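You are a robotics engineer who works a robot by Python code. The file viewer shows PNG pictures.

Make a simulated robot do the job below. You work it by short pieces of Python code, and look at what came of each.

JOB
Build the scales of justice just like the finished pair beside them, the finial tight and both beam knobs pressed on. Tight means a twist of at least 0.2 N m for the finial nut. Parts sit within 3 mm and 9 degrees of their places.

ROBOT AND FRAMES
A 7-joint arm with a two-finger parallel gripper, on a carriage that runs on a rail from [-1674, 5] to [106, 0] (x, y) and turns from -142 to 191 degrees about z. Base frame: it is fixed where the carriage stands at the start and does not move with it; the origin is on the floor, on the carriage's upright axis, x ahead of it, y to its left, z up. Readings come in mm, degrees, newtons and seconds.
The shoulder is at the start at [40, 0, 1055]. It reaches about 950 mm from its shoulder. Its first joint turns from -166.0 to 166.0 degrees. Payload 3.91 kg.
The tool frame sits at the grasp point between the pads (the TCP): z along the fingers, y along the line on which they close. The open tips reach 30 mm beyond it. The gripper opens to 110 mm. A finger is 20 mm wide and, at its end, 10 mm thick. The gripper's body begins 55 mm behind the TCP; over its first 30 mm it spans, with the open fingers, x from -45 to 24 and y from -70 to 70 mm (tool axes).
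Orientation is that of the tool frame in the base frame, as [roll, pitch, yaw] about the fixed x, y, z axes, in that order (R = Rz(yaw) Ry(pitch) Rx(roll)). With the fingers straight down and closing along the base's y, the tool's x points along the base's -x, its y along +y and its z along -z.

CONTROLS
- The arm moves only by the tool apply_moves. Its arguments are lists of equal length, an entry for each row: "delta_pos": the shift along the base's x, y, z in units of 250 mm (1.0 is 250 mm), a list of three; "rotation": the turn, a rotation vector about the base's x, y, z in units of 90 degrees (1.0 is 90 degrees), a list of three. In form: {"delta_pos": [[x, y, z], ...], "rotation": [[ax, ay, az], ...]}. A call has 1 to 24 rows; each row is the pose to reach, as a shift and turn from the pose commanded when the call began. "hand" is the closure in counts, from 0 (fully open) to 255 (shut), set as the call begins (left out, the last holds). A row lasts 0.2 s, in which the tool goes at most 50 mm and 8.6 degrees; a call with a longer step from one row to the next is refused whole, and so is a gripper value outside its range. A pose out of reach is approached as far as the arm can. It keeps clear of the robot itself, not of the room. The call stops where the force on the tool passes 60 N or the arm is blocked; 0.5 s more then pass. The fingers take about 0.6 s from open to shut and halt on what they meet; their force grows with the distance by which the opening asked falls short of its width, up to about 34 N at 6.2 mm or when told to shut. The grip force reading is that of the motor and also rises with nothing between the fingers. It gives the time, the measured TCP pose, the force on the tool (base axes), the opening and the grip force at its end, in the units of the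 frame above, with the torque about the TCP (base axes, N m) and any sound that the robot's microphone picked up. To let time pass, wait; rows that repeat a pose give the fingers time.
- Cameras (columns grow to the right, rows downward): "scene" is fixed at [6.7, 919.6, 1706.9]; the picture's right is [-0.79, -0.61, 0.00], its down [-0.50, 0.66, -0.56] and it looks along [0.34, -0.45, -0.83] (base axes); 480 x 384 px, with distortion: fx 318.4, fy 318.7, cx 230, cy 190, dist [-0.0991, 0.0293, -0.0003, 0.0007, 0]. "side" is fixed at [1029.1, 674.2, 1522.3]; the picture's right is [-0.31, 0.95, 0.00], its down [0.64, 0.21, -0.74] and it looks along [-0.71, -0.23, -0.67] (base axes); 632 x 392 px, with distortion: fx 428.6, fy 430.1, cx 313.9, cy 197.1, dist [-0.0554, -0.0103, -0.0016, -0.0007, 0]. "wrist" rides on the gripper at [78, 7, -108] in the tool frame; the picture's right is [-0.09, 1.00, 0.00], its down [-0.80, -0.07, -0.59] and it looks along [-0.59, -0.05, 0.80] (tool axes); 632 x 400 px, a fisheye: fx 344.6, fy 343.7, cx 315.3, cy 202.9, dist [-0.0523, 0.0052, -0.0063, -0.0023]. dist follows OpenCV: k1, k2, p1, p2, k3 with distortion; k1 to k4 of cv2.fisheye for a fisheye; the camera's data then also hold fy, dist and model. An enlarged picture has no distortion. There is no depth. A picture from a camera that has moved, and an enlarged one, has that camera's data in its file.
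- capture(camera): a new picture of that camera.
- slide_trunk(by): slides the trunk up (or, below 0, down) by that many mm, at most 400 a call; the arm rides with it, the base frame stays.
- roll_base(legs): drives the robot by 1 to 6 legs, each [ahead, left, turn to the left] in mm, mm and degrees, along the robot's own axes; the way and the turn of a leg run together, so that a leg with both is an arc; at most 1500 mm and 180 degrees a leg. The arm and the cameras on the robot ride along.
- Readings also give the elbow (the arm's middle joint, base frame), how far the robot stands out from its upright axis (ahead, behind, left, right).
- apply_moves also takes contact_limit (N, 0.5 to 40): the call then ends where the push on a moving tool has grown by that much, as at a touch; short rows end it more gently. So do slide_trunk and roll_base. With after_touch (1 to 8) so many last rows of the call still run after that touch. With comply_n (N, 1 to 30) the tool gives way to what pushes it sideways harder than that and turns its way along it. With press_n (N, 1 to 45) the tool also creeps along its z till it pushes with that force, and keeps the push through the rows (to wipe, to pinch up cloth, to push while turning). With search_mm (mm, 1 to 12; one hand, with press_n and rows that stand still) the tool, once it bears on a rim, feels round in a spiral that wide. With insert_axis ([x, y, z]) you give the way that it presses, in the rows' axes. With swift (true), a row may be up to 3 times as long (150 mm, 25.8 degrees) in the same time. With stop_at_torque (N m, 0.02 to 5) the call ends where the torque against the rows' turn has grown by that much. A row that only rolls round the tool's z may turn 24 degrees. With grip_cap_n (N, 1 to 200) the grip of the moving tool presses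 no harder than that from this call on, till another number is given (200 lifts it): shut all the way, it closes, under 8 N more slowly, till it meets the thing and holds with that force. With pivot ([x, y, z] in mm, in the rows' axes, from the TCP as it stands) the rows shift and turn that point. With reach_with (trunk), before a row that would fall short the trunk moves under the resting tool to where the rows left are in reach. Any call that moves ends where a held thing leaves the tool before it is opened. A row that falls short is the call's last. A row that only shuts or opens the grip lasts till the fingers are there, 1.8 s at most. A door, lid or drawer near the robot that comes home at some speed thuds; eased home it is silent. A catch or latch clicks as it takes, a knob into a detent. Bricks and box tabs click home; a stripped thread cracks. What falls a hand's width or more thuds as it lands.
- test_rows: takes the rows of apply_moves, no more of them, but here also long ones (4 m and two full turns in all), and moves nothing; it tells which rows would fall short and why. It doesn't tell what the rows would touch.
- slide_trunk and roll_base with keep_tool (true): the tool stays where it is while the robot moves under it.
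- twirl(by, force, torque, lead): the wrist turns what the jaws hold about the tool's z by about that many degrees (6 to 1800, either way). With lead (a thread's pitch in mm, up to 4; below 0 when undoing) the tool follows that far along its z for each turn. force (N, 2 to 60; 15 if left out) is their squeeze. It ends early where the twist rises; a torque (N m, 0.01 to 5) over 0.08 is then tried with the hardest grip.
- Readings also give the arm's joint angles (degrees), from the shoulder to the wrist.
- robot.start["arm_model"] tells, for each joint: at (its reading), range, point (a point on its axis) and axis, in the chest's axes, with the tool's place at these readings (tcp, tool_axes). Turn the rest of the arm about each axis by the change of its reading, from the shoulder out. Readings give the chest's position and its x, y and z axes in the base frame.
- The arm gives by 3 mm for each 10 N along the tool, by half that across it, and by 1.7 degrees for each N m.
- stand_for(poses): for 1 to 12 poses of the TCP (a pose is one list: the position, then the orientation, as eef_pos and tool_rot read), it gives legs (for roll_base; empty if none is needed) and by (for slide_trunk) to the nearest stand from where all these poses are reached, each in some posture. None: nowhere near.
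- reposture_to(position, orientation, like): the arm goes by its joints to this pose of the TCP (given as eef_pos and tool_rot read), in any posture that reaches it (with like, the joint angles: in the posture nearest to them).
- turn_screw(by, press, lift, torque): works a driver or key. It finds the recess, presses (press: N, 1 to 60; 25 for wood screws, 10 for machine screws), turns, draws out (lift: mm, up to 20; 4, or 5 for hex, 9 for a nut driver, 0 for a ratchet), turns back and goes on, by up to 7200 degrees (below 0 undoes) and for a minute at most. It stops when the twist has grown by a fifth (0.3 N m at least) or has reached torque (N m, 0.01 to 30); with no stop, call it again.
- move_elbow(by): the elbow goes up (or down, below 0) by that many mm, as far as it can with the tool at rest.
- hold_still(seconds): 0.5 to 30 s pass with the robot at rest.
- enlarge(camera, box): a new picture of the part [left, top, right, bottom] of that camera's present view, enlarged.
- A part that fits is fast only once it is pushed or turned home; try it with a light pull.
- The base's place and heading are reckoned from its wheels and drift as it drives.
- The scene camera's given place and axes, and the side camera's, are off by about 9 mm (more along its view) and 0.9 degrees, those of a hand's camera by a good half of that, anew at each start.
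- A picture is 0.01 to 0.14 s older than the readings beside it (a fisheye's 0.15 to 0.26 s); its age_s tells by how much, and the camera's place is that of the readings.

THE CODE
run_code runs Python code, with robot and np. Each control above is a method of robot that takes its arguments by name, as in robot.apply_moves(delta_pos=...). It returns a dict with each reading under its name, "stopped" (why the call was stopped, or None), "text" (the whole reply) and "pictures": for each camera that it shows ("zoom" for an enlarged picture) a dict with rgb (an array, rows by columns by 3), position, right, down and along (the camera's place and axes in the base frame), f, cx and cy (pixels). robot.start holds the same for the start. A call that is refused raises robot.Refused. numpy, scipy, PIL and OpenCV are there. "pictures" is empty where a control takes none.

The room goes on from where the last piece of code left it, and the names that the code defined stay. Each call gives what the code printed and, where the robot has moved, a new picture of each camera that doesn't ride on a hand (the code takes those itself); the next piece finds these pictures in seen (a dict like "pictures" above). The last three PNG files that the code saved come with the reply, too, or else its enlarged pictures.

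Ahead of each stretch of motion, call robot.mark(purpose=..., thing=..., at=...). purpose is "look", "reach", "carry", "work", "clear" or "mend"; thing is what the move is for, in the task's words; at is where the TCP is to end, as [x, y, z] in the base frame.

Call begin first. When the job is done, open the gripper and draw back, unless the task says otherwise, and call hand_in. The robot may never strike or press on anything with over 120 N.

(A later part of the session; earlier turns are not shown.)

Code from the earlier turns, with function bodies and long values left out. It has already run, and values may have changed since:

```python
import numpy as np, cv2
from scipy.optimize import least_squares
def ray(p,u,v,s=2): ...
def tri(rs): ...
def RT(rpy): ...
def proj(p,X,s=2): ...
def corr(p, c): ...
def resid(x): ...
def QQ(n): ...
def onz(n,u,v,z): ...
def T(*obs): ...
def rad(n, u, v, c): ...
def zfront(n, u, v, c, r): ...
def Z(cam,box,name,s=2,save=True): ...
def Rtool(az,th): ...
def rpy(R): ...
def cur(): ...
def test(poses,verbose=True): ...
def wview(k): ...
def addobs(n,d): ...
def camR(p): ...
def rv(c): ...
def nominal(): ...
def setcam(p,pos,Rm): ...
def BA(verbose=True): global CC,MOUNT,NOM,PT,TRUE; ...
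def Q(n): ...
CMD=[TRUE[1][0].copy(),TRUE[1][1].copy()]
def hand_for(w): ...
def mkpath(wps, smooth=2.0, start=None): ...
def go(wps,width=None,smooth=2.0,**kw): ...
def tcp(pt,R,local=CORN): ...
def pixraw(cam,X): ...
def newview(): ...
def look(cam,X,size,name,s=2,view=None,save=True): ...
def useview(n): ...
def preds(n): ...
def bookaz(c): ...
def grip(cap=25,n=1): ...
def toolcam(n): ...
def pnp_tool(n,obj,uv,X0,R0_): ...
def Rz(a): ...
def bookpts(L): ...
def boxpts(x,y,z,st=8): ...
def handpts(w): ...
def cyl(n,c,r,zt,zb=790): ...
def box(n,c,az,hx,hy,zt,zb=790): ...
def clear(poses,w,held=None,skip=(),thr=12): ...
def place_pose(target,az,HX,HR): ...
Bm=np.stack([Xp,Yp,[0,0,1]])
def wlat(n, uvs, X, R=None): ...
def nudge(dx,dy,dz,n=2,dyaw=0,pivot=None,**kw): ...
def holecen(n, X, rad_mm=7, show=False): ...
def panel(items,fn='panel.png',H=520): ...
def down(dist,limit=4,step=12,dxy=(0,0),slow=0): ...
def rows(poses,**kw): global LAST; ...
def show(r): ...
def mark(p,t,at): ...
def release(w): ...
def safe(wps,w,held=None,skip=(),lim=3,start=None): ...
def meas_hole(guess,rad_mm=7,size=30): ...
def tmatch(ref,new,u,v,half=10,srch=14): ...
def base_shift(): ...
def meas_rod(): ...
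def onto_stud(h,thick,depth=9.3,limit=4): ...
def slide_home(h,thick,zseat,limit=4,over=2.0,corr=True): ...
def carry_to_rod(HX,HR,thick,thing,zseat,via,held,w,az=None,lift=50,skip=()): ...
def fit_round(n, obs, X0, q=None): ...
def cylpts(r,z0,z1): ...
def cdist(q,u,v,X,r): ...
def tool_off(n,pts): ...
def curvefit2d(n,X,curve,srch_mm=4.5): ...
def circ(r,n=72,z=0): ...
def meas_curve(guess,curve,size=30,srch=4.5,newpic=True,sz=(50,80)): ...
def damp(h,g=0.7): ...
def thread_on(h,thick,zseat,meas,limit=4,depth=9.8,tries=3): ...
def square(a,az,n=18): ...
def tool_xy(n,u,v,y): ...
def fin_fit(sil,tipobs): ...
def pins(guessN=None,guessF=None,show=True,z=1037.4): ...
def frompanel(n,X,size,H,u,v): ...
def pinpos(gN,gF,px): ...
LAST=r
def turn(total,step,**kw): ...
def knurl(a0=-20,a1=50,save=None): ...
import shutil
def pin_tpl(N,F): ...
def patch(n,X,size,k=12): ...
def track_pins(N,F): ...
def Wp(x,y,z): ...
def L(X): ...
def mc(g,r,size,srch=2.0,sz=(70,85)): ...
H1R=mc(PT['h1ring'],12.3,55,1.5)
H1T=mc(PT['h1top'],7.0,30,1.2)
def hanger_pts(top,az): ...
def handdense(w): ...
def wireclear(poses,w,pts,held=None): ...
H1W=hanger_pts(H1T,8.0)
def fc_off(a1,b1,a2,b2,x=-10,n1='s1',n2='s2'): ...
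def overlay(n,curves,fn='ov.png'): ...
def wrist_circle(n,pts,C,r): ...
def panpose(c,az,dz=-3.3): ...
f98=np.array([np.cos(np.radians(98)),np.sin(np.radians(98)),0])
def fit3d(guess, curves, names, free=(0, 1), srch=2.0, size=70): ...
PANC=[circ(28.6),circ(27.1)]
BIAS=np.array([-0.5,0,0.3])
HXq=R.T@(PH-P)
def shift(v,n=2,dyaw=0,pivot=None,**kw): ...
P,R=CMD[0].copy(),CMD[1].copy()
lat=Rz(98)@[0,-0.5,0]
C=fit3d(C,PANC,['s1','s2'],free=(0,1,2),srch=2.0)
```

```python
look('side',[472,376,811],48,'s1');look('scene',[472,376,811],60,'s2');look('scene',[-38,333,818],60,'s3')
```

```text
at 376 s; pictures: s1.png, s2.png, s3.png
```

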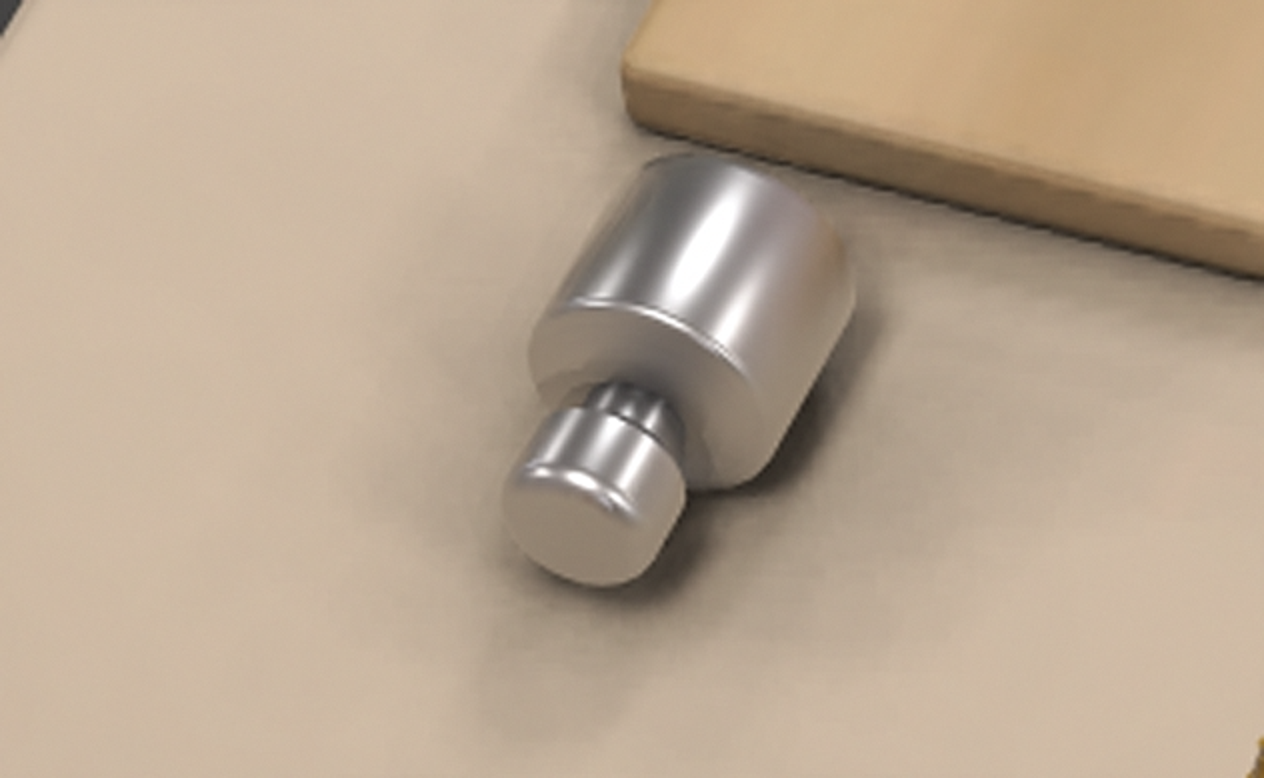

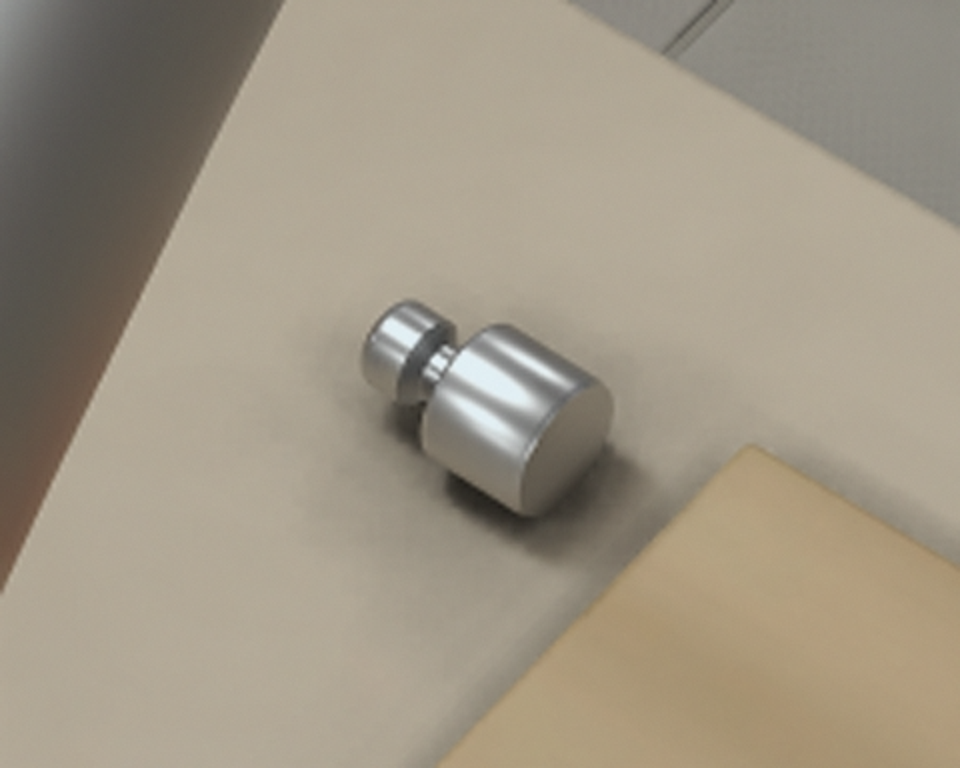

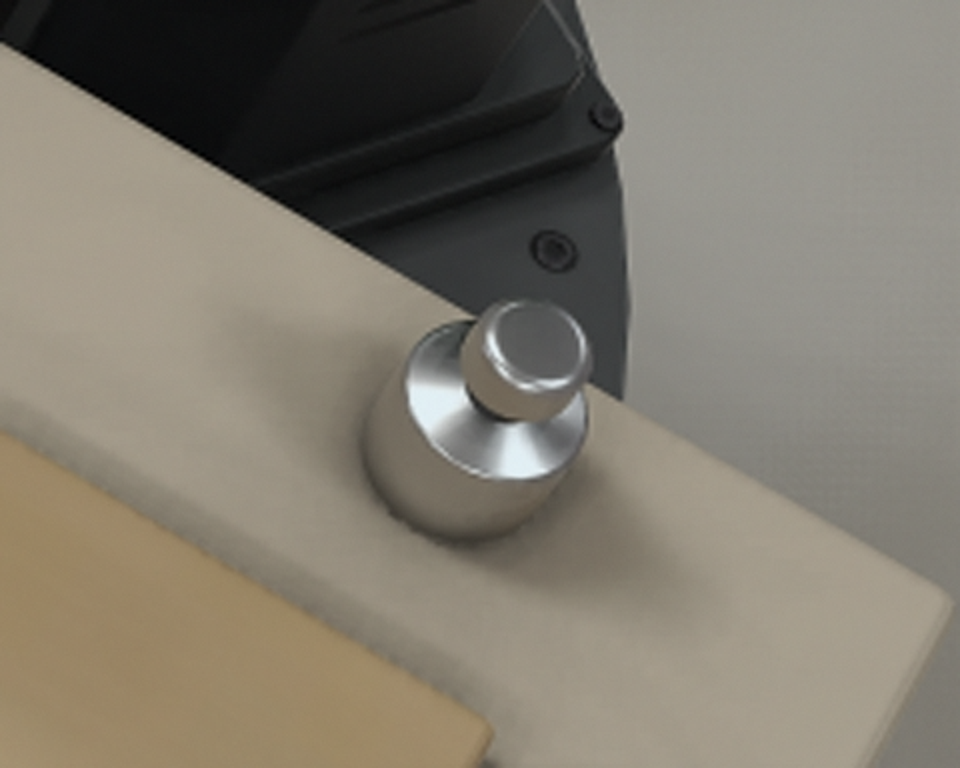

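```python
obsW=[('s1','top',[(528,350),(600,301),(700,335),(775,430),(715,489)]),('s1','bot',[(690,153),(645,165),(790,190),(855,270)]),('s1','htop',[(501,505),(600,587),(550,466),(630,510)]),
('s2','bot',[(590,379),(614,410),(585,478),(530,516),(521,485),(545,420)]),('s2','top',[(503,323),(460,350),(421,425)]),('s2','htop',[(362,350),(405,299)]),('s2','hbot',[(456,330),(397,385)])]
def wres(p):
    x,y,z,az,Rb,Lb,rh,s1,s2=p;a=np.array([np.cos(az),np.sin(az),0]);u=np.array([-a[1],a[0],0]);v=np.array([0,0,1.]);th=np.linspace(0,2*np.pi,720);out=[]
    for n,k,pts in obsW:
        s,r={'bot':(0,Rb),'top':(Lb,Rb),'htop':(s2,rh),'hbot':(s1,rh)}[k]
        c=proj(Q(n),np.array([x,y,z])+a*s+r*(np.cos(th)[:,None]*u+np.sin(th)[:,None]*v));cc=proj(Q(n),np.array([x,y,z])+a*s)[0]
        for q in pts:
            d=np.linalg.norm(c-q,axis=1);j=d.argmin();tn=c[(j+1)%719]-c[j-1];nn=np.array([tn[1],-tn[0]]);nn/=np.linalg.norm(nn);out.append((q-c[j])@nn)
    return out
s=least_squares(wres,[462,377,810.5,0,9,16,6,22,29]);print(s.x.round(2),np.degrees(s.x[3]),np.round(s.fun).tolist())
W2=s.x[:3].copy();azW=np.degrees(s.x[3])
```

```text
[456.67 377.59 811.12  -0.01   9.75  15.27   6.12  22.3   28.45] -0.8435752101856748 [-0.0, -1.0, 1.0, -1.0, 0.0, -0.0, 4.0, 1.0, -1.0, 2.0, -1.0, -3.0, 3.0, 3.0, 2.0, 2.0, -1.0, -4.0, 1.0, 0.0, 1.0, 1.0, 0.0, 1.0, -0.0, -0.0]
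at 376 s; pictures: none, as the robot has not moved
```

```python
look('side',[-38,333,818],55,'s1');look('scene',[-38,333,818],60,'s2',save=False)
X,e=T(('s2',535,341),('s1',632,300));
print(onz('s2',535,341,830.3),onz('s2',496,400,817.2))
print([(j['range']) for j in robot.start['arm_model']['joints']] if 'joints' in robot.start['arm_model'] else robot.start['arm_model'].keys())
W1=onz('s2',535,341,830.3);W1[2]=801.4
P0,R0=CMD[0].copy(),CMD[1].copy()
for az in(0,30,60,98,130,160):
  for tt in(35,):
    Rw=Rtool(az,tt);Pw=tcp(W1+[0,0,7],Rw)
    print(az,tt,Pw.round());test([(P0-f98*60+[0,0,40],R0),(np.array([200,500,930.]),Rtool((98+az)/2,tt)),(Pw+[0,0,60],Rw),(Pw,Rw)])
```

```text
[-39.32 332.67 830.3 ] [-39.61 333.08 817.2 ]
dict_keys(['at', 'range', 'point', 'axis', 'slides', 'tcp', 'tool_axes'])
0 35 [-48. 333. 839.]
every row is in reach
30 35 [-47. 328. 839.]
every row is in reach
60 35 [-44. 325. 839.]
every row is in reach
98 35 [-38. 324. 839.]
would fall short: row 3, 4 (row 3: joint 4 at its end (1 is at the shoulder); short by 179.0 mm and 0.0 degrees; the last pose is in reach with the trunk moved by -300.0 mm; with reach_with the robot looks for a place from which the rows are in reach)
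130 35 [-34. 326. 839.]
would fall short: row 3, 4 (row 3: joint 4 at its end (1 is at the shoulder); short by 145.0 mm and 8.0 degrees; the last pose is in reach with the trunk moved by -300.0 mm; with reach_with the robot looks for a place from which the rows are in reach)
160 35 [-31. 330. 839.]
would fall short: row 3, 4 (row 3: joint 4 at its end (1 is at the shoulder); short by 49.0 mm and 5.0 degrees; another posture of the arm reaches the last pose; with reach_with the robot looks for a place from which the rows are in reach)
at 376 s; pictures: scene, side, s1.png
```

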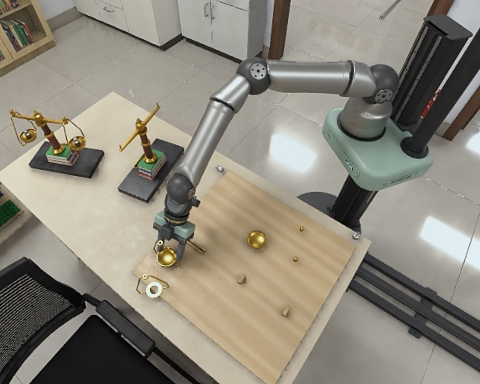

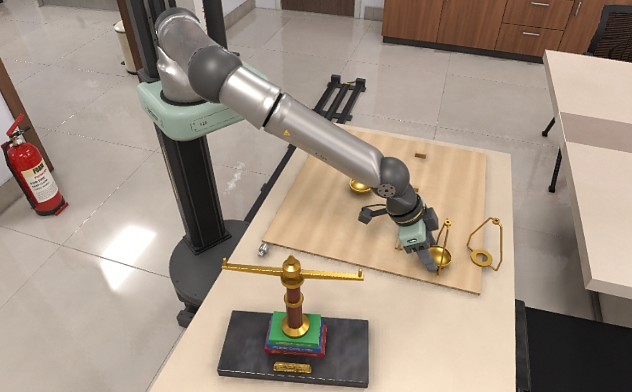

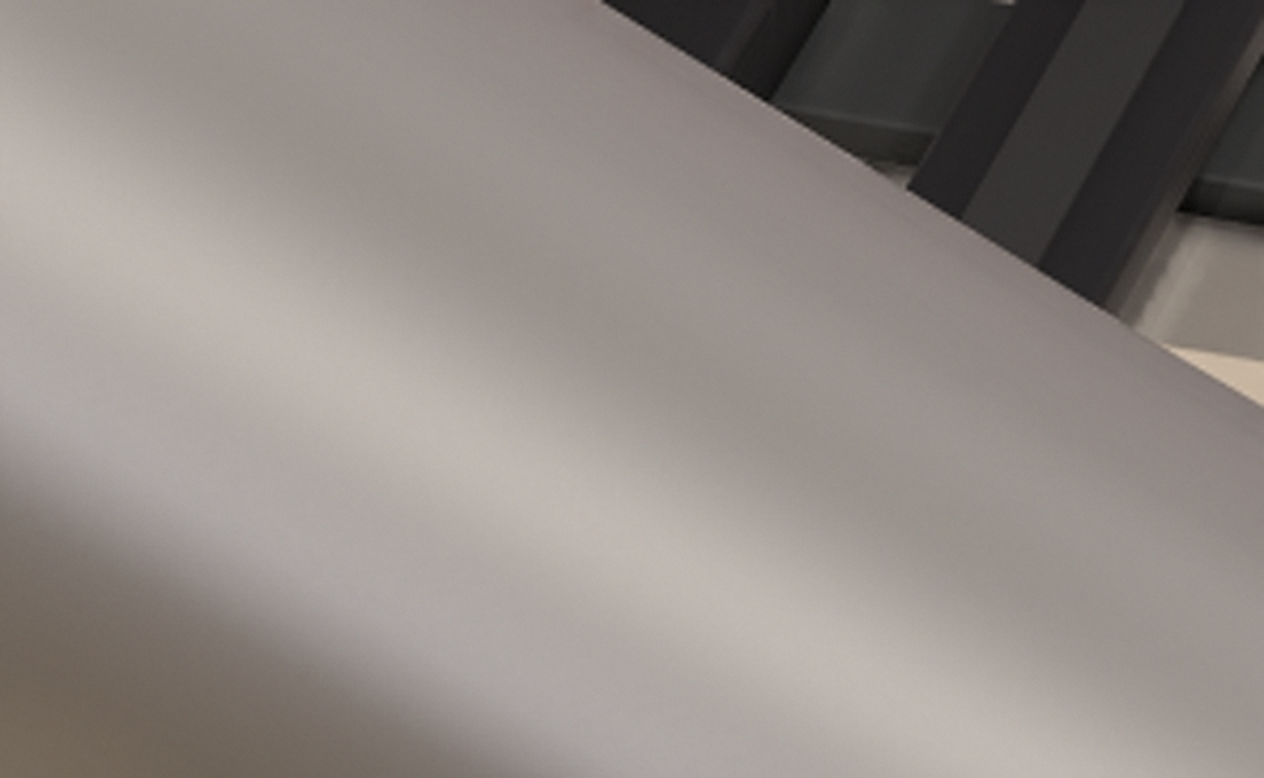

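```python
print(robot.start['arm_model']['range'])
cyl('w1',W1,10,831);box('w2',W2+[14,0,0],0,15,10,821);cyl('panA',H1R,29,828)
box('board',[192,600],0,247,238,809.2)
Rw=Rtool(25,45);Pw=tcp(W1+[0,0,7.2],Rw)
wps=[(P0-f98*22+[0,0,6],None,14),(P0-f98*65+[-15,0,42],None,35),(np.array([170,490,930.]),Rtool(60,40),48),(Pw+[15,20,70],Rw,45),(Pw+[0,0,27],Rw,22)]
ok=safe(wps,62,skip=('h1','panA','board')) and wireclear(mkpath(wps)[1:],62,H1W)>1
rr=test([(w[0],w[1] if w[1] is not None else CMD[1]) for w in wps]+[(Pw,Rw)]);clear([(Pw,Rw)],30,skip=('w1',))
if ok and 'every row is in reach' in rr['text']:
    mark('clear','pan',wps[1][0])
    release(61.5)
    ps=mkpath(wps)
    r=rows(ps[:4])
    mark('reach','weight',Pw)
    r=rows(ps[4:],hand=hand_for(31))
    look('wrist',W1+[0,0,22],70,'w1',view=newview())
    look('side',W1+[0,0,28],70,'s1');look('scene',W1+[0,0,28],80,'s2')
```

```text
[[-164.0, 164.0], [-84.0, 118.0], [-147.0, 147.0], [2.0, 147.0], [-164.0, 164.0], [-115.0, 115.0], [-172.0, 172.0]]
clearance {} of 19
wire clearance (np.float64(14.0), 0, [-10.0, -41.0, 30.0], [423.0, 749.0, 828.0])
every row is in reach
clearance {'board': (5.9, 0, [5.0, 25.0, 30.0])} of 1
t 376.5 pos [388.4 717.1 844.4] -cmd [ 1.1  -0.42  0.5 ] [-0.16  0.41 -0.35] F [-0.6, -0.4, -0.5] T [0.01, -0.02, 0.03] w 62.0 0.0 J [17.2, 78.8, 53.0, 68.4, -60.4, 31.6, -3.7] 
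   >> ['mean force: [-0.14, 0.21, -0.46]']
t 377.8 pos [378.4 659.  876.9] -cmd [-0.24 -1.53 -0.5 ] [ 0.18  0.71 -0.32] F [0.0, 1.2, 0.2] T [-0.02, 0.02, 0.01] w 62.0 0.0 J [23.6, 68.4, 50.0, 86.3, -64.0, 24.7, 6.9] 
t 382.2 pos [-51.8 328.3 865.5] -cmd [0.33 1.6  1.62] [ 0.62  0.17 -0.26] F [-0.2, -0.1, 0.1] T [0.01, -0.01, -0.01] w 31.0 0.0 J [-93.2, 46.8, -6.3, 125.6, 128.5, -45.6, -11.8]
at 382 s; pictures: scene, side, w1.png, s1.png, s2.png
```

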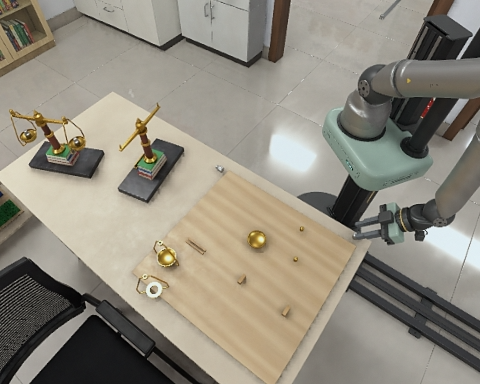

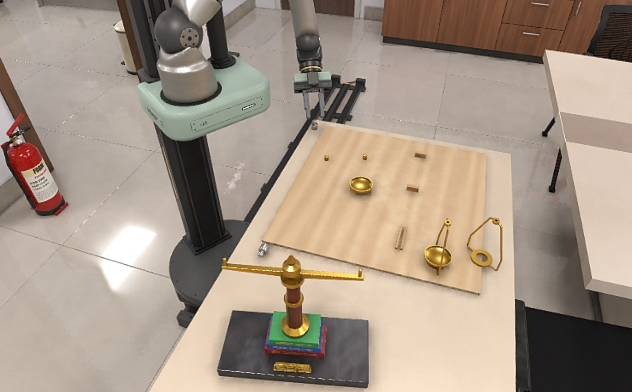

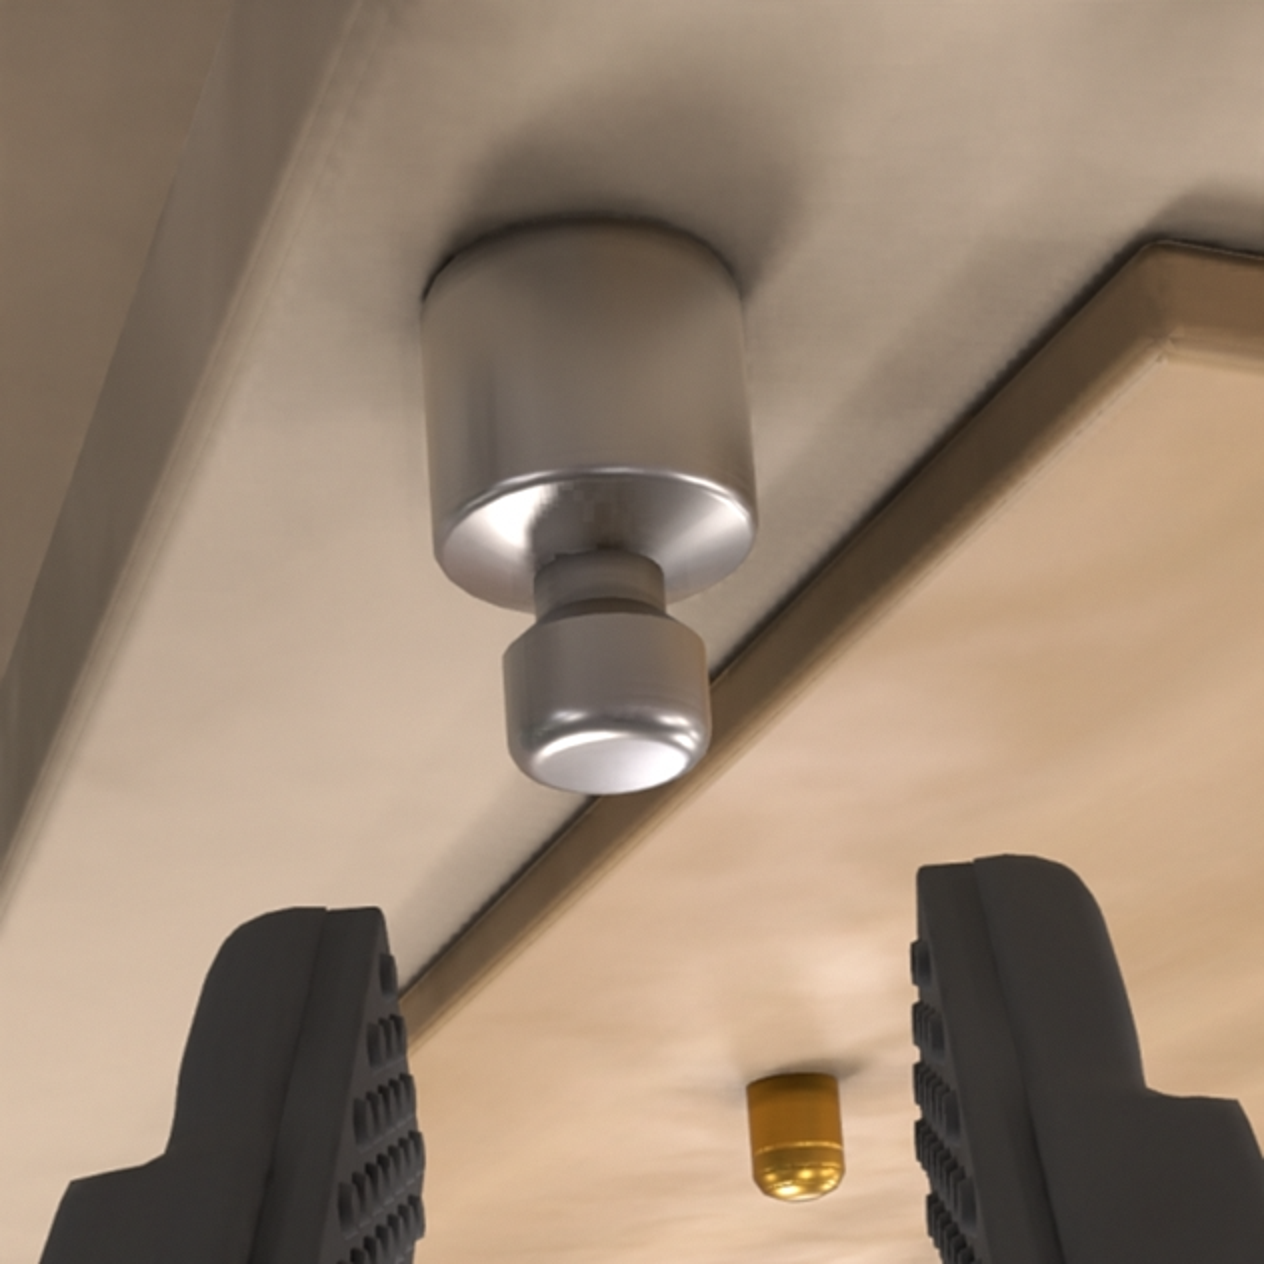

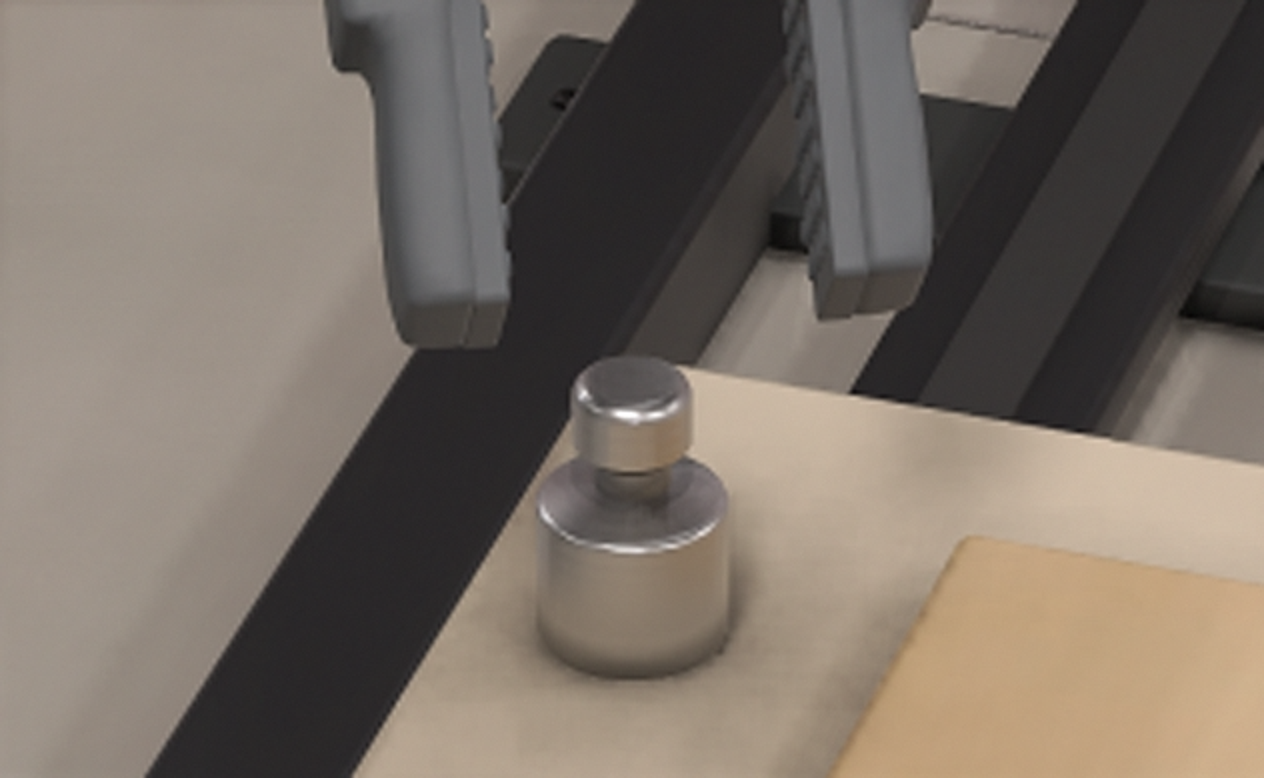

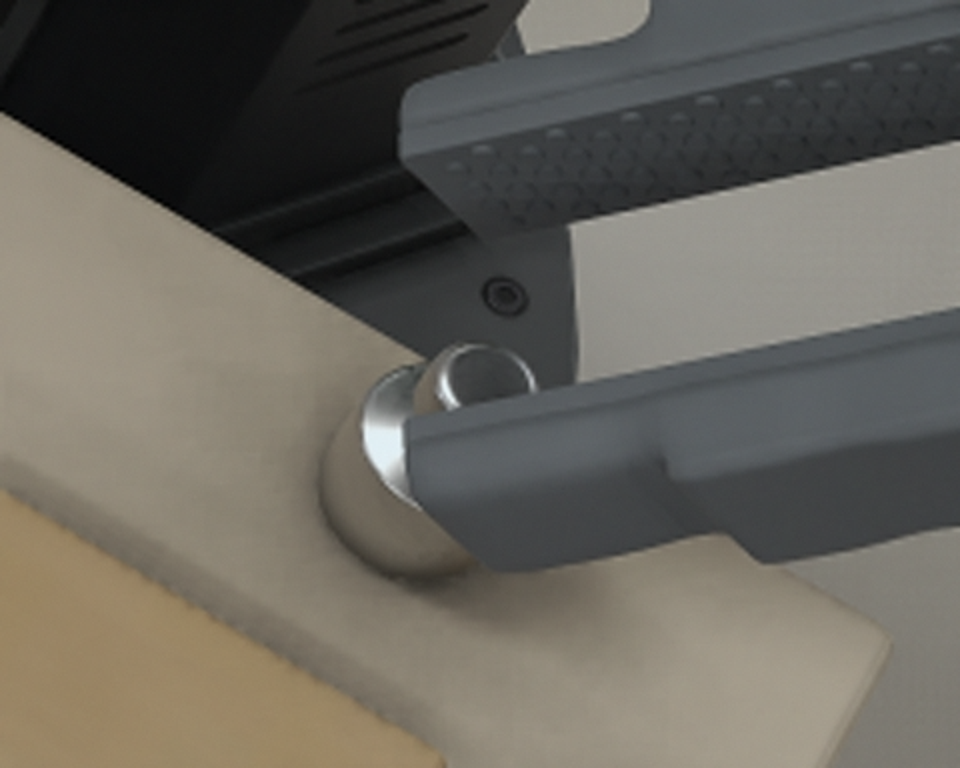

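```python
X,e=T(('s1',631,385),('s2',487,383));print(X,e)
o=fc_off((508,299),(401,158),(833,274),(406,420))
W1=np.r_[X[:2],X[2]-29.2]
print(proj(Q('w1'),X),'seen (611,764)')
look('side',H1R+[0,0,13],80,'hs',save=False);look('scene',H1R+[0,0,13],90,'hc',save=False)
PANA=fit3d(np.r_[H1R[:2],826.5],PANC,['hs','hc'],free=(0,1,2),srch=1.6);shutil.copy('panel.png','pa.png')
ims=[];H1T=mc(H1T,7.0,30,1.8);print(PANA,H1T,Rz(98).T@(PANA-H1T))
```

```text
[-39.22 333.18 830.82] [0.1, 0.1]
gap 32.6 [0.1, 0.1] [0.1, 0.1] true-CMD [0.45 2.98 1.68] tool [-2.37  2.51 -0.01]
[[649.58 803.74]] seen (611,764)
[383.13 743.06 925.8 ] [0.2, 0.2]
[383.54 742.67 826.72] [383.13 743.06 925.8 ] [ -0.44  -0.36 -99.08]
at 382 s; pictures: pa.png, panel.png
```

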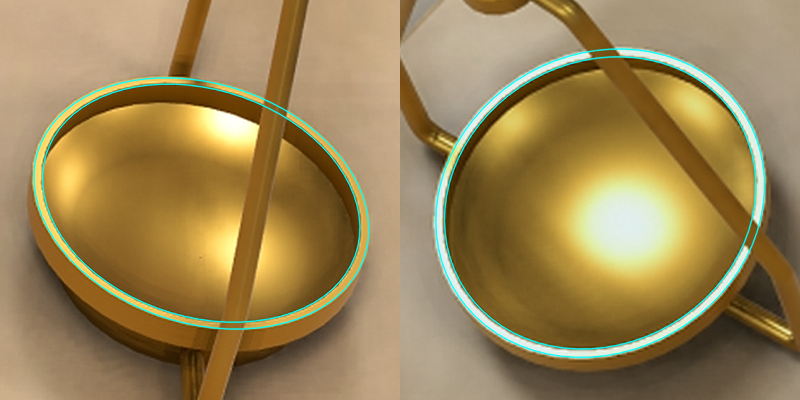

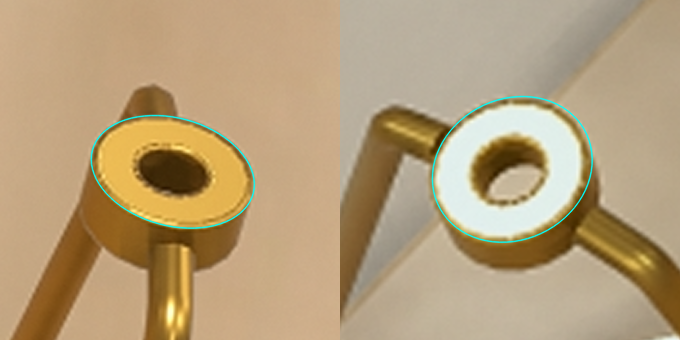

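```python
CMD[0]=CMD[0]+o+CMD[1]@BIAS
Pw=tcp(W1+[0,0,7.0],Rw)
ps=mkpath([(Pw+[0,0,18],Rw,8),(Pw,Rw,10)],1.0)
r=rows(ps+ps[-1:],hand=hand_for(28))
look('wrist',W1+[0,0,14],60,'w1',view=newview())
look('side',W1+[0,0,15],60,'s1');look('scene',W1+[0,0,15],70,'s2')
```

```text
t 383.5 pos [-53.6 325.5 835.6] -cmd [-1.56 -1.71 -1.3 ] [ 0.49  0.11 -0.4 ] F [-0.5, 0.9, 1.4] T [0.01, -0.01, 0.02] w 28.1 0.2 J [-93.6, 51.5, -6.2, 123.9, 127.2, -43.7, -8.6]
at 384 s; pictures: scene, side, w1.png, s1.png, s2.png
```

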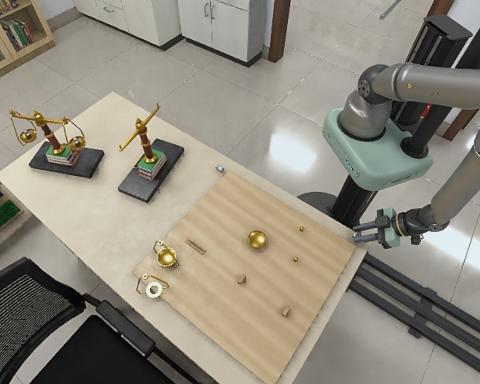

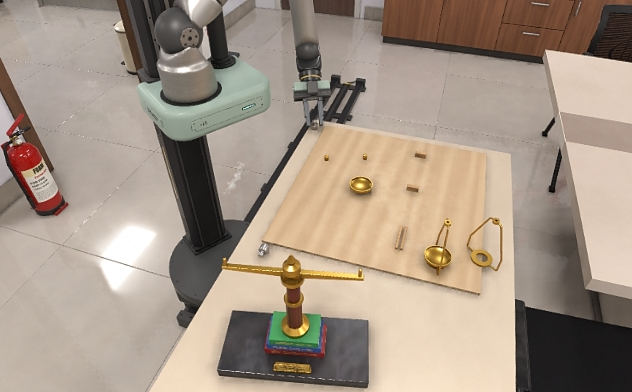

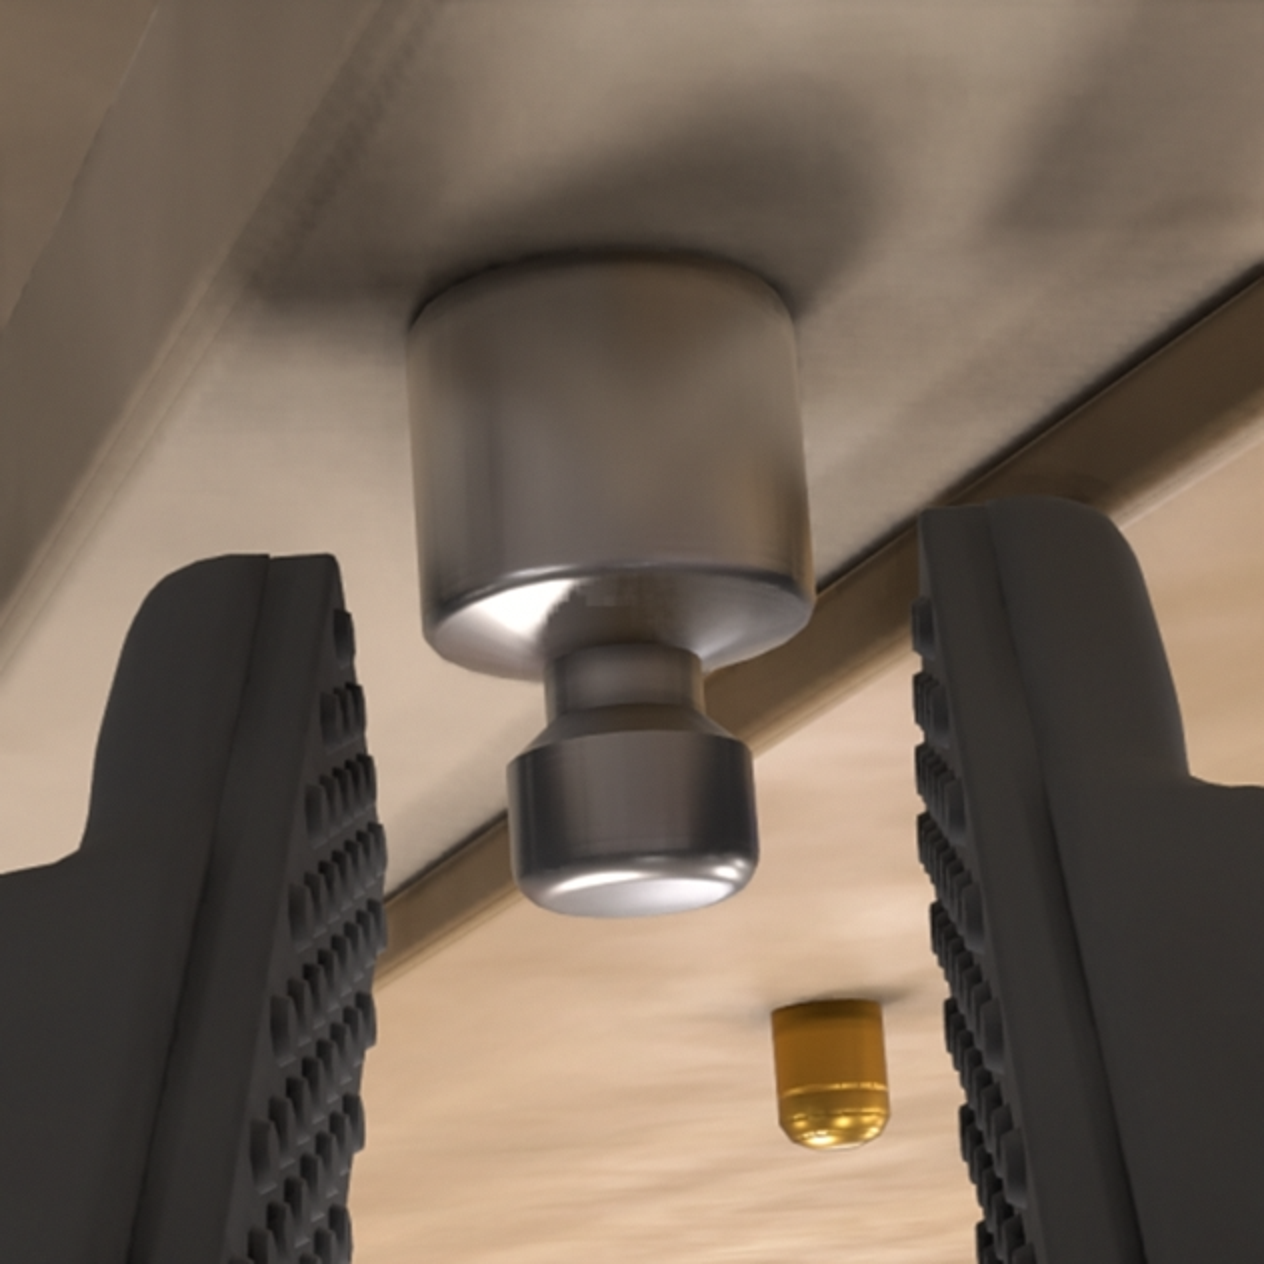

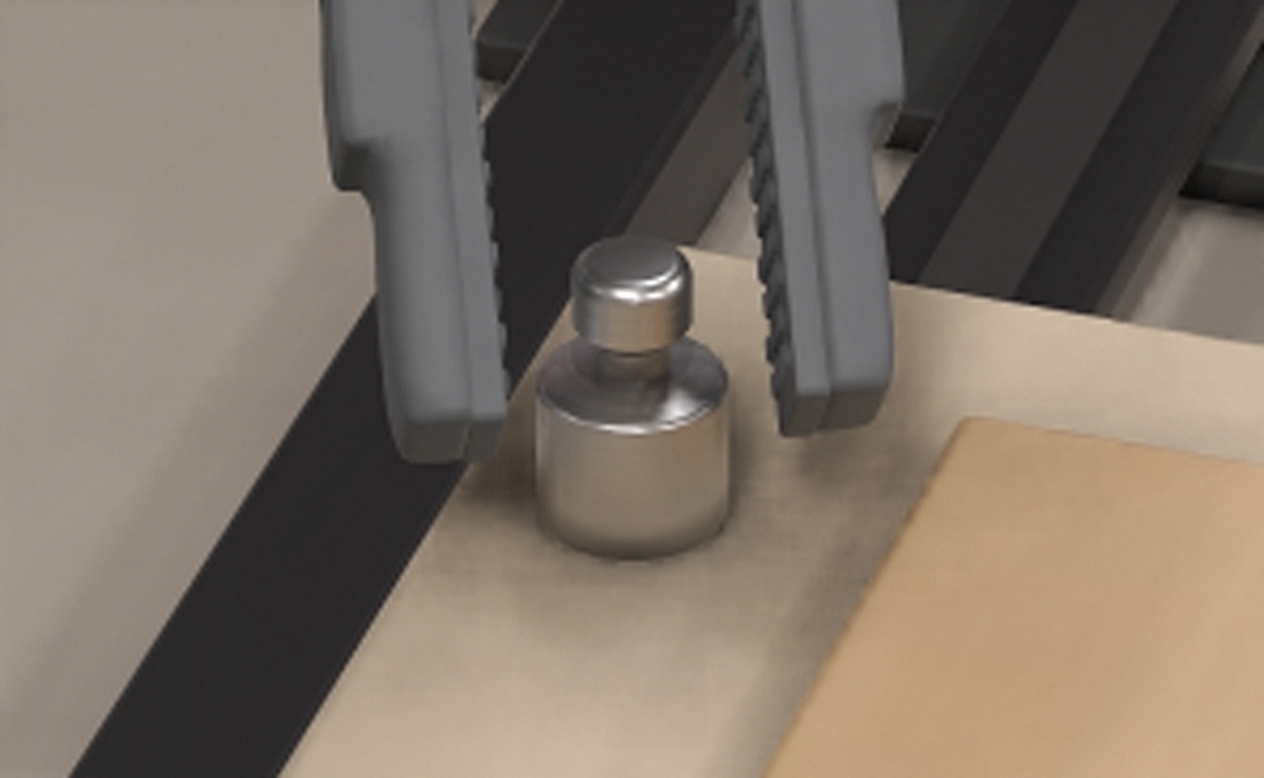

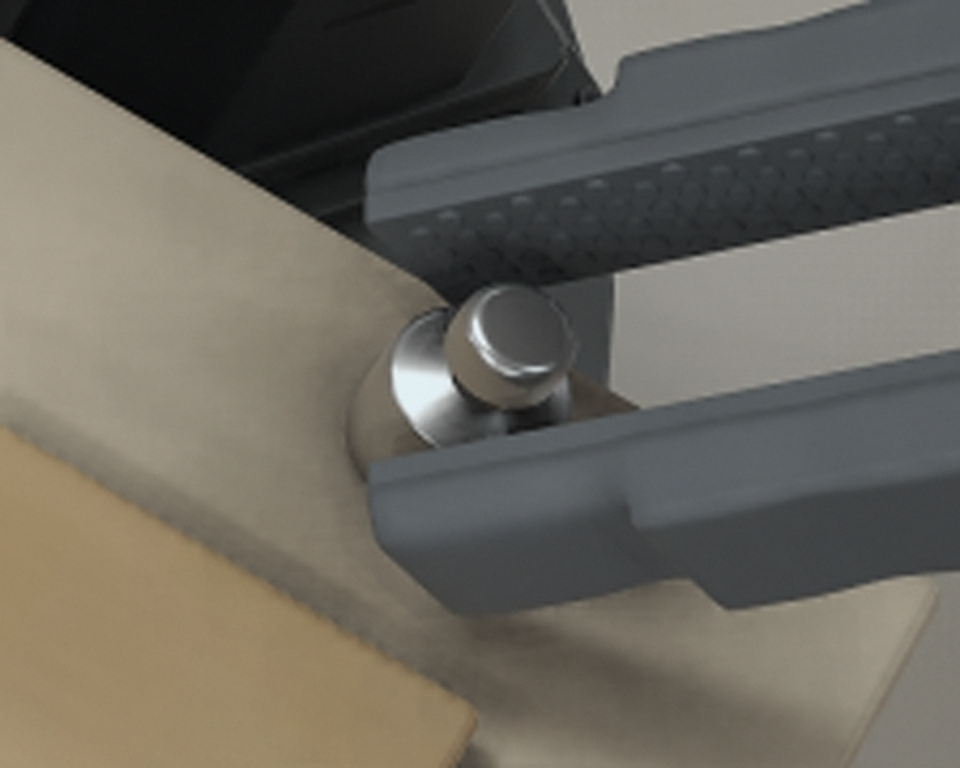

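```python
o=fc_off((505,416),(367,222),(795,394),(369,465))
print(proj(Q('w1'),W1+[0,0,29.2]),proj(Q('w1'),W1+[0,0,15.3]),'seen (640,895),(620,622)')
print(tool_off('w1',[(W1+[0,0,29.2],(640,895)),(W1+[0,0,15.5],(620,622))]))
```

```text
gap 29.6 [0.1, 0.1] [0.1, 0.1] true-CMD [-0.98 -0.13 -0.31] tool [ 0.89  0.3  -0.45]
[[651.78 957.98]] [[634.74 683.05]] seen (640,895),(620,622)
true-CMD [1.77 1.25 2.74] res [-1.6  0.1  1.6 -0.1]
[1.77 1.25 2.74]
at 384 s; pictures: none, as the robot has not moved
```

```python
r=grip(22,4)
look('wrist',W1+[0,0,14],60,'w1',view=newview())
look('side',W1+[0,0,15],60,'s1');look('scene',W1+[0,0,15],70,'s2')
```

```text
t 385.1 pos [-53.7 325.6 835.7] -cmd [-1.66 -1.61 -1.2 ] [ 0.56  0.14 -0.33] F [-0.4, -0.1, 0.7] T [-0.01, -0.03, -0.01] w 18.8 20.4 J [-93.6, 51.5, -6.2, 123.9, 127.1, -43.7, -8.6] 
   >> ['mean force: [0.06, -0.21, -0.3]']
at 385 s; pictures: scene, side, w1.png, s1.png, s2.png
```

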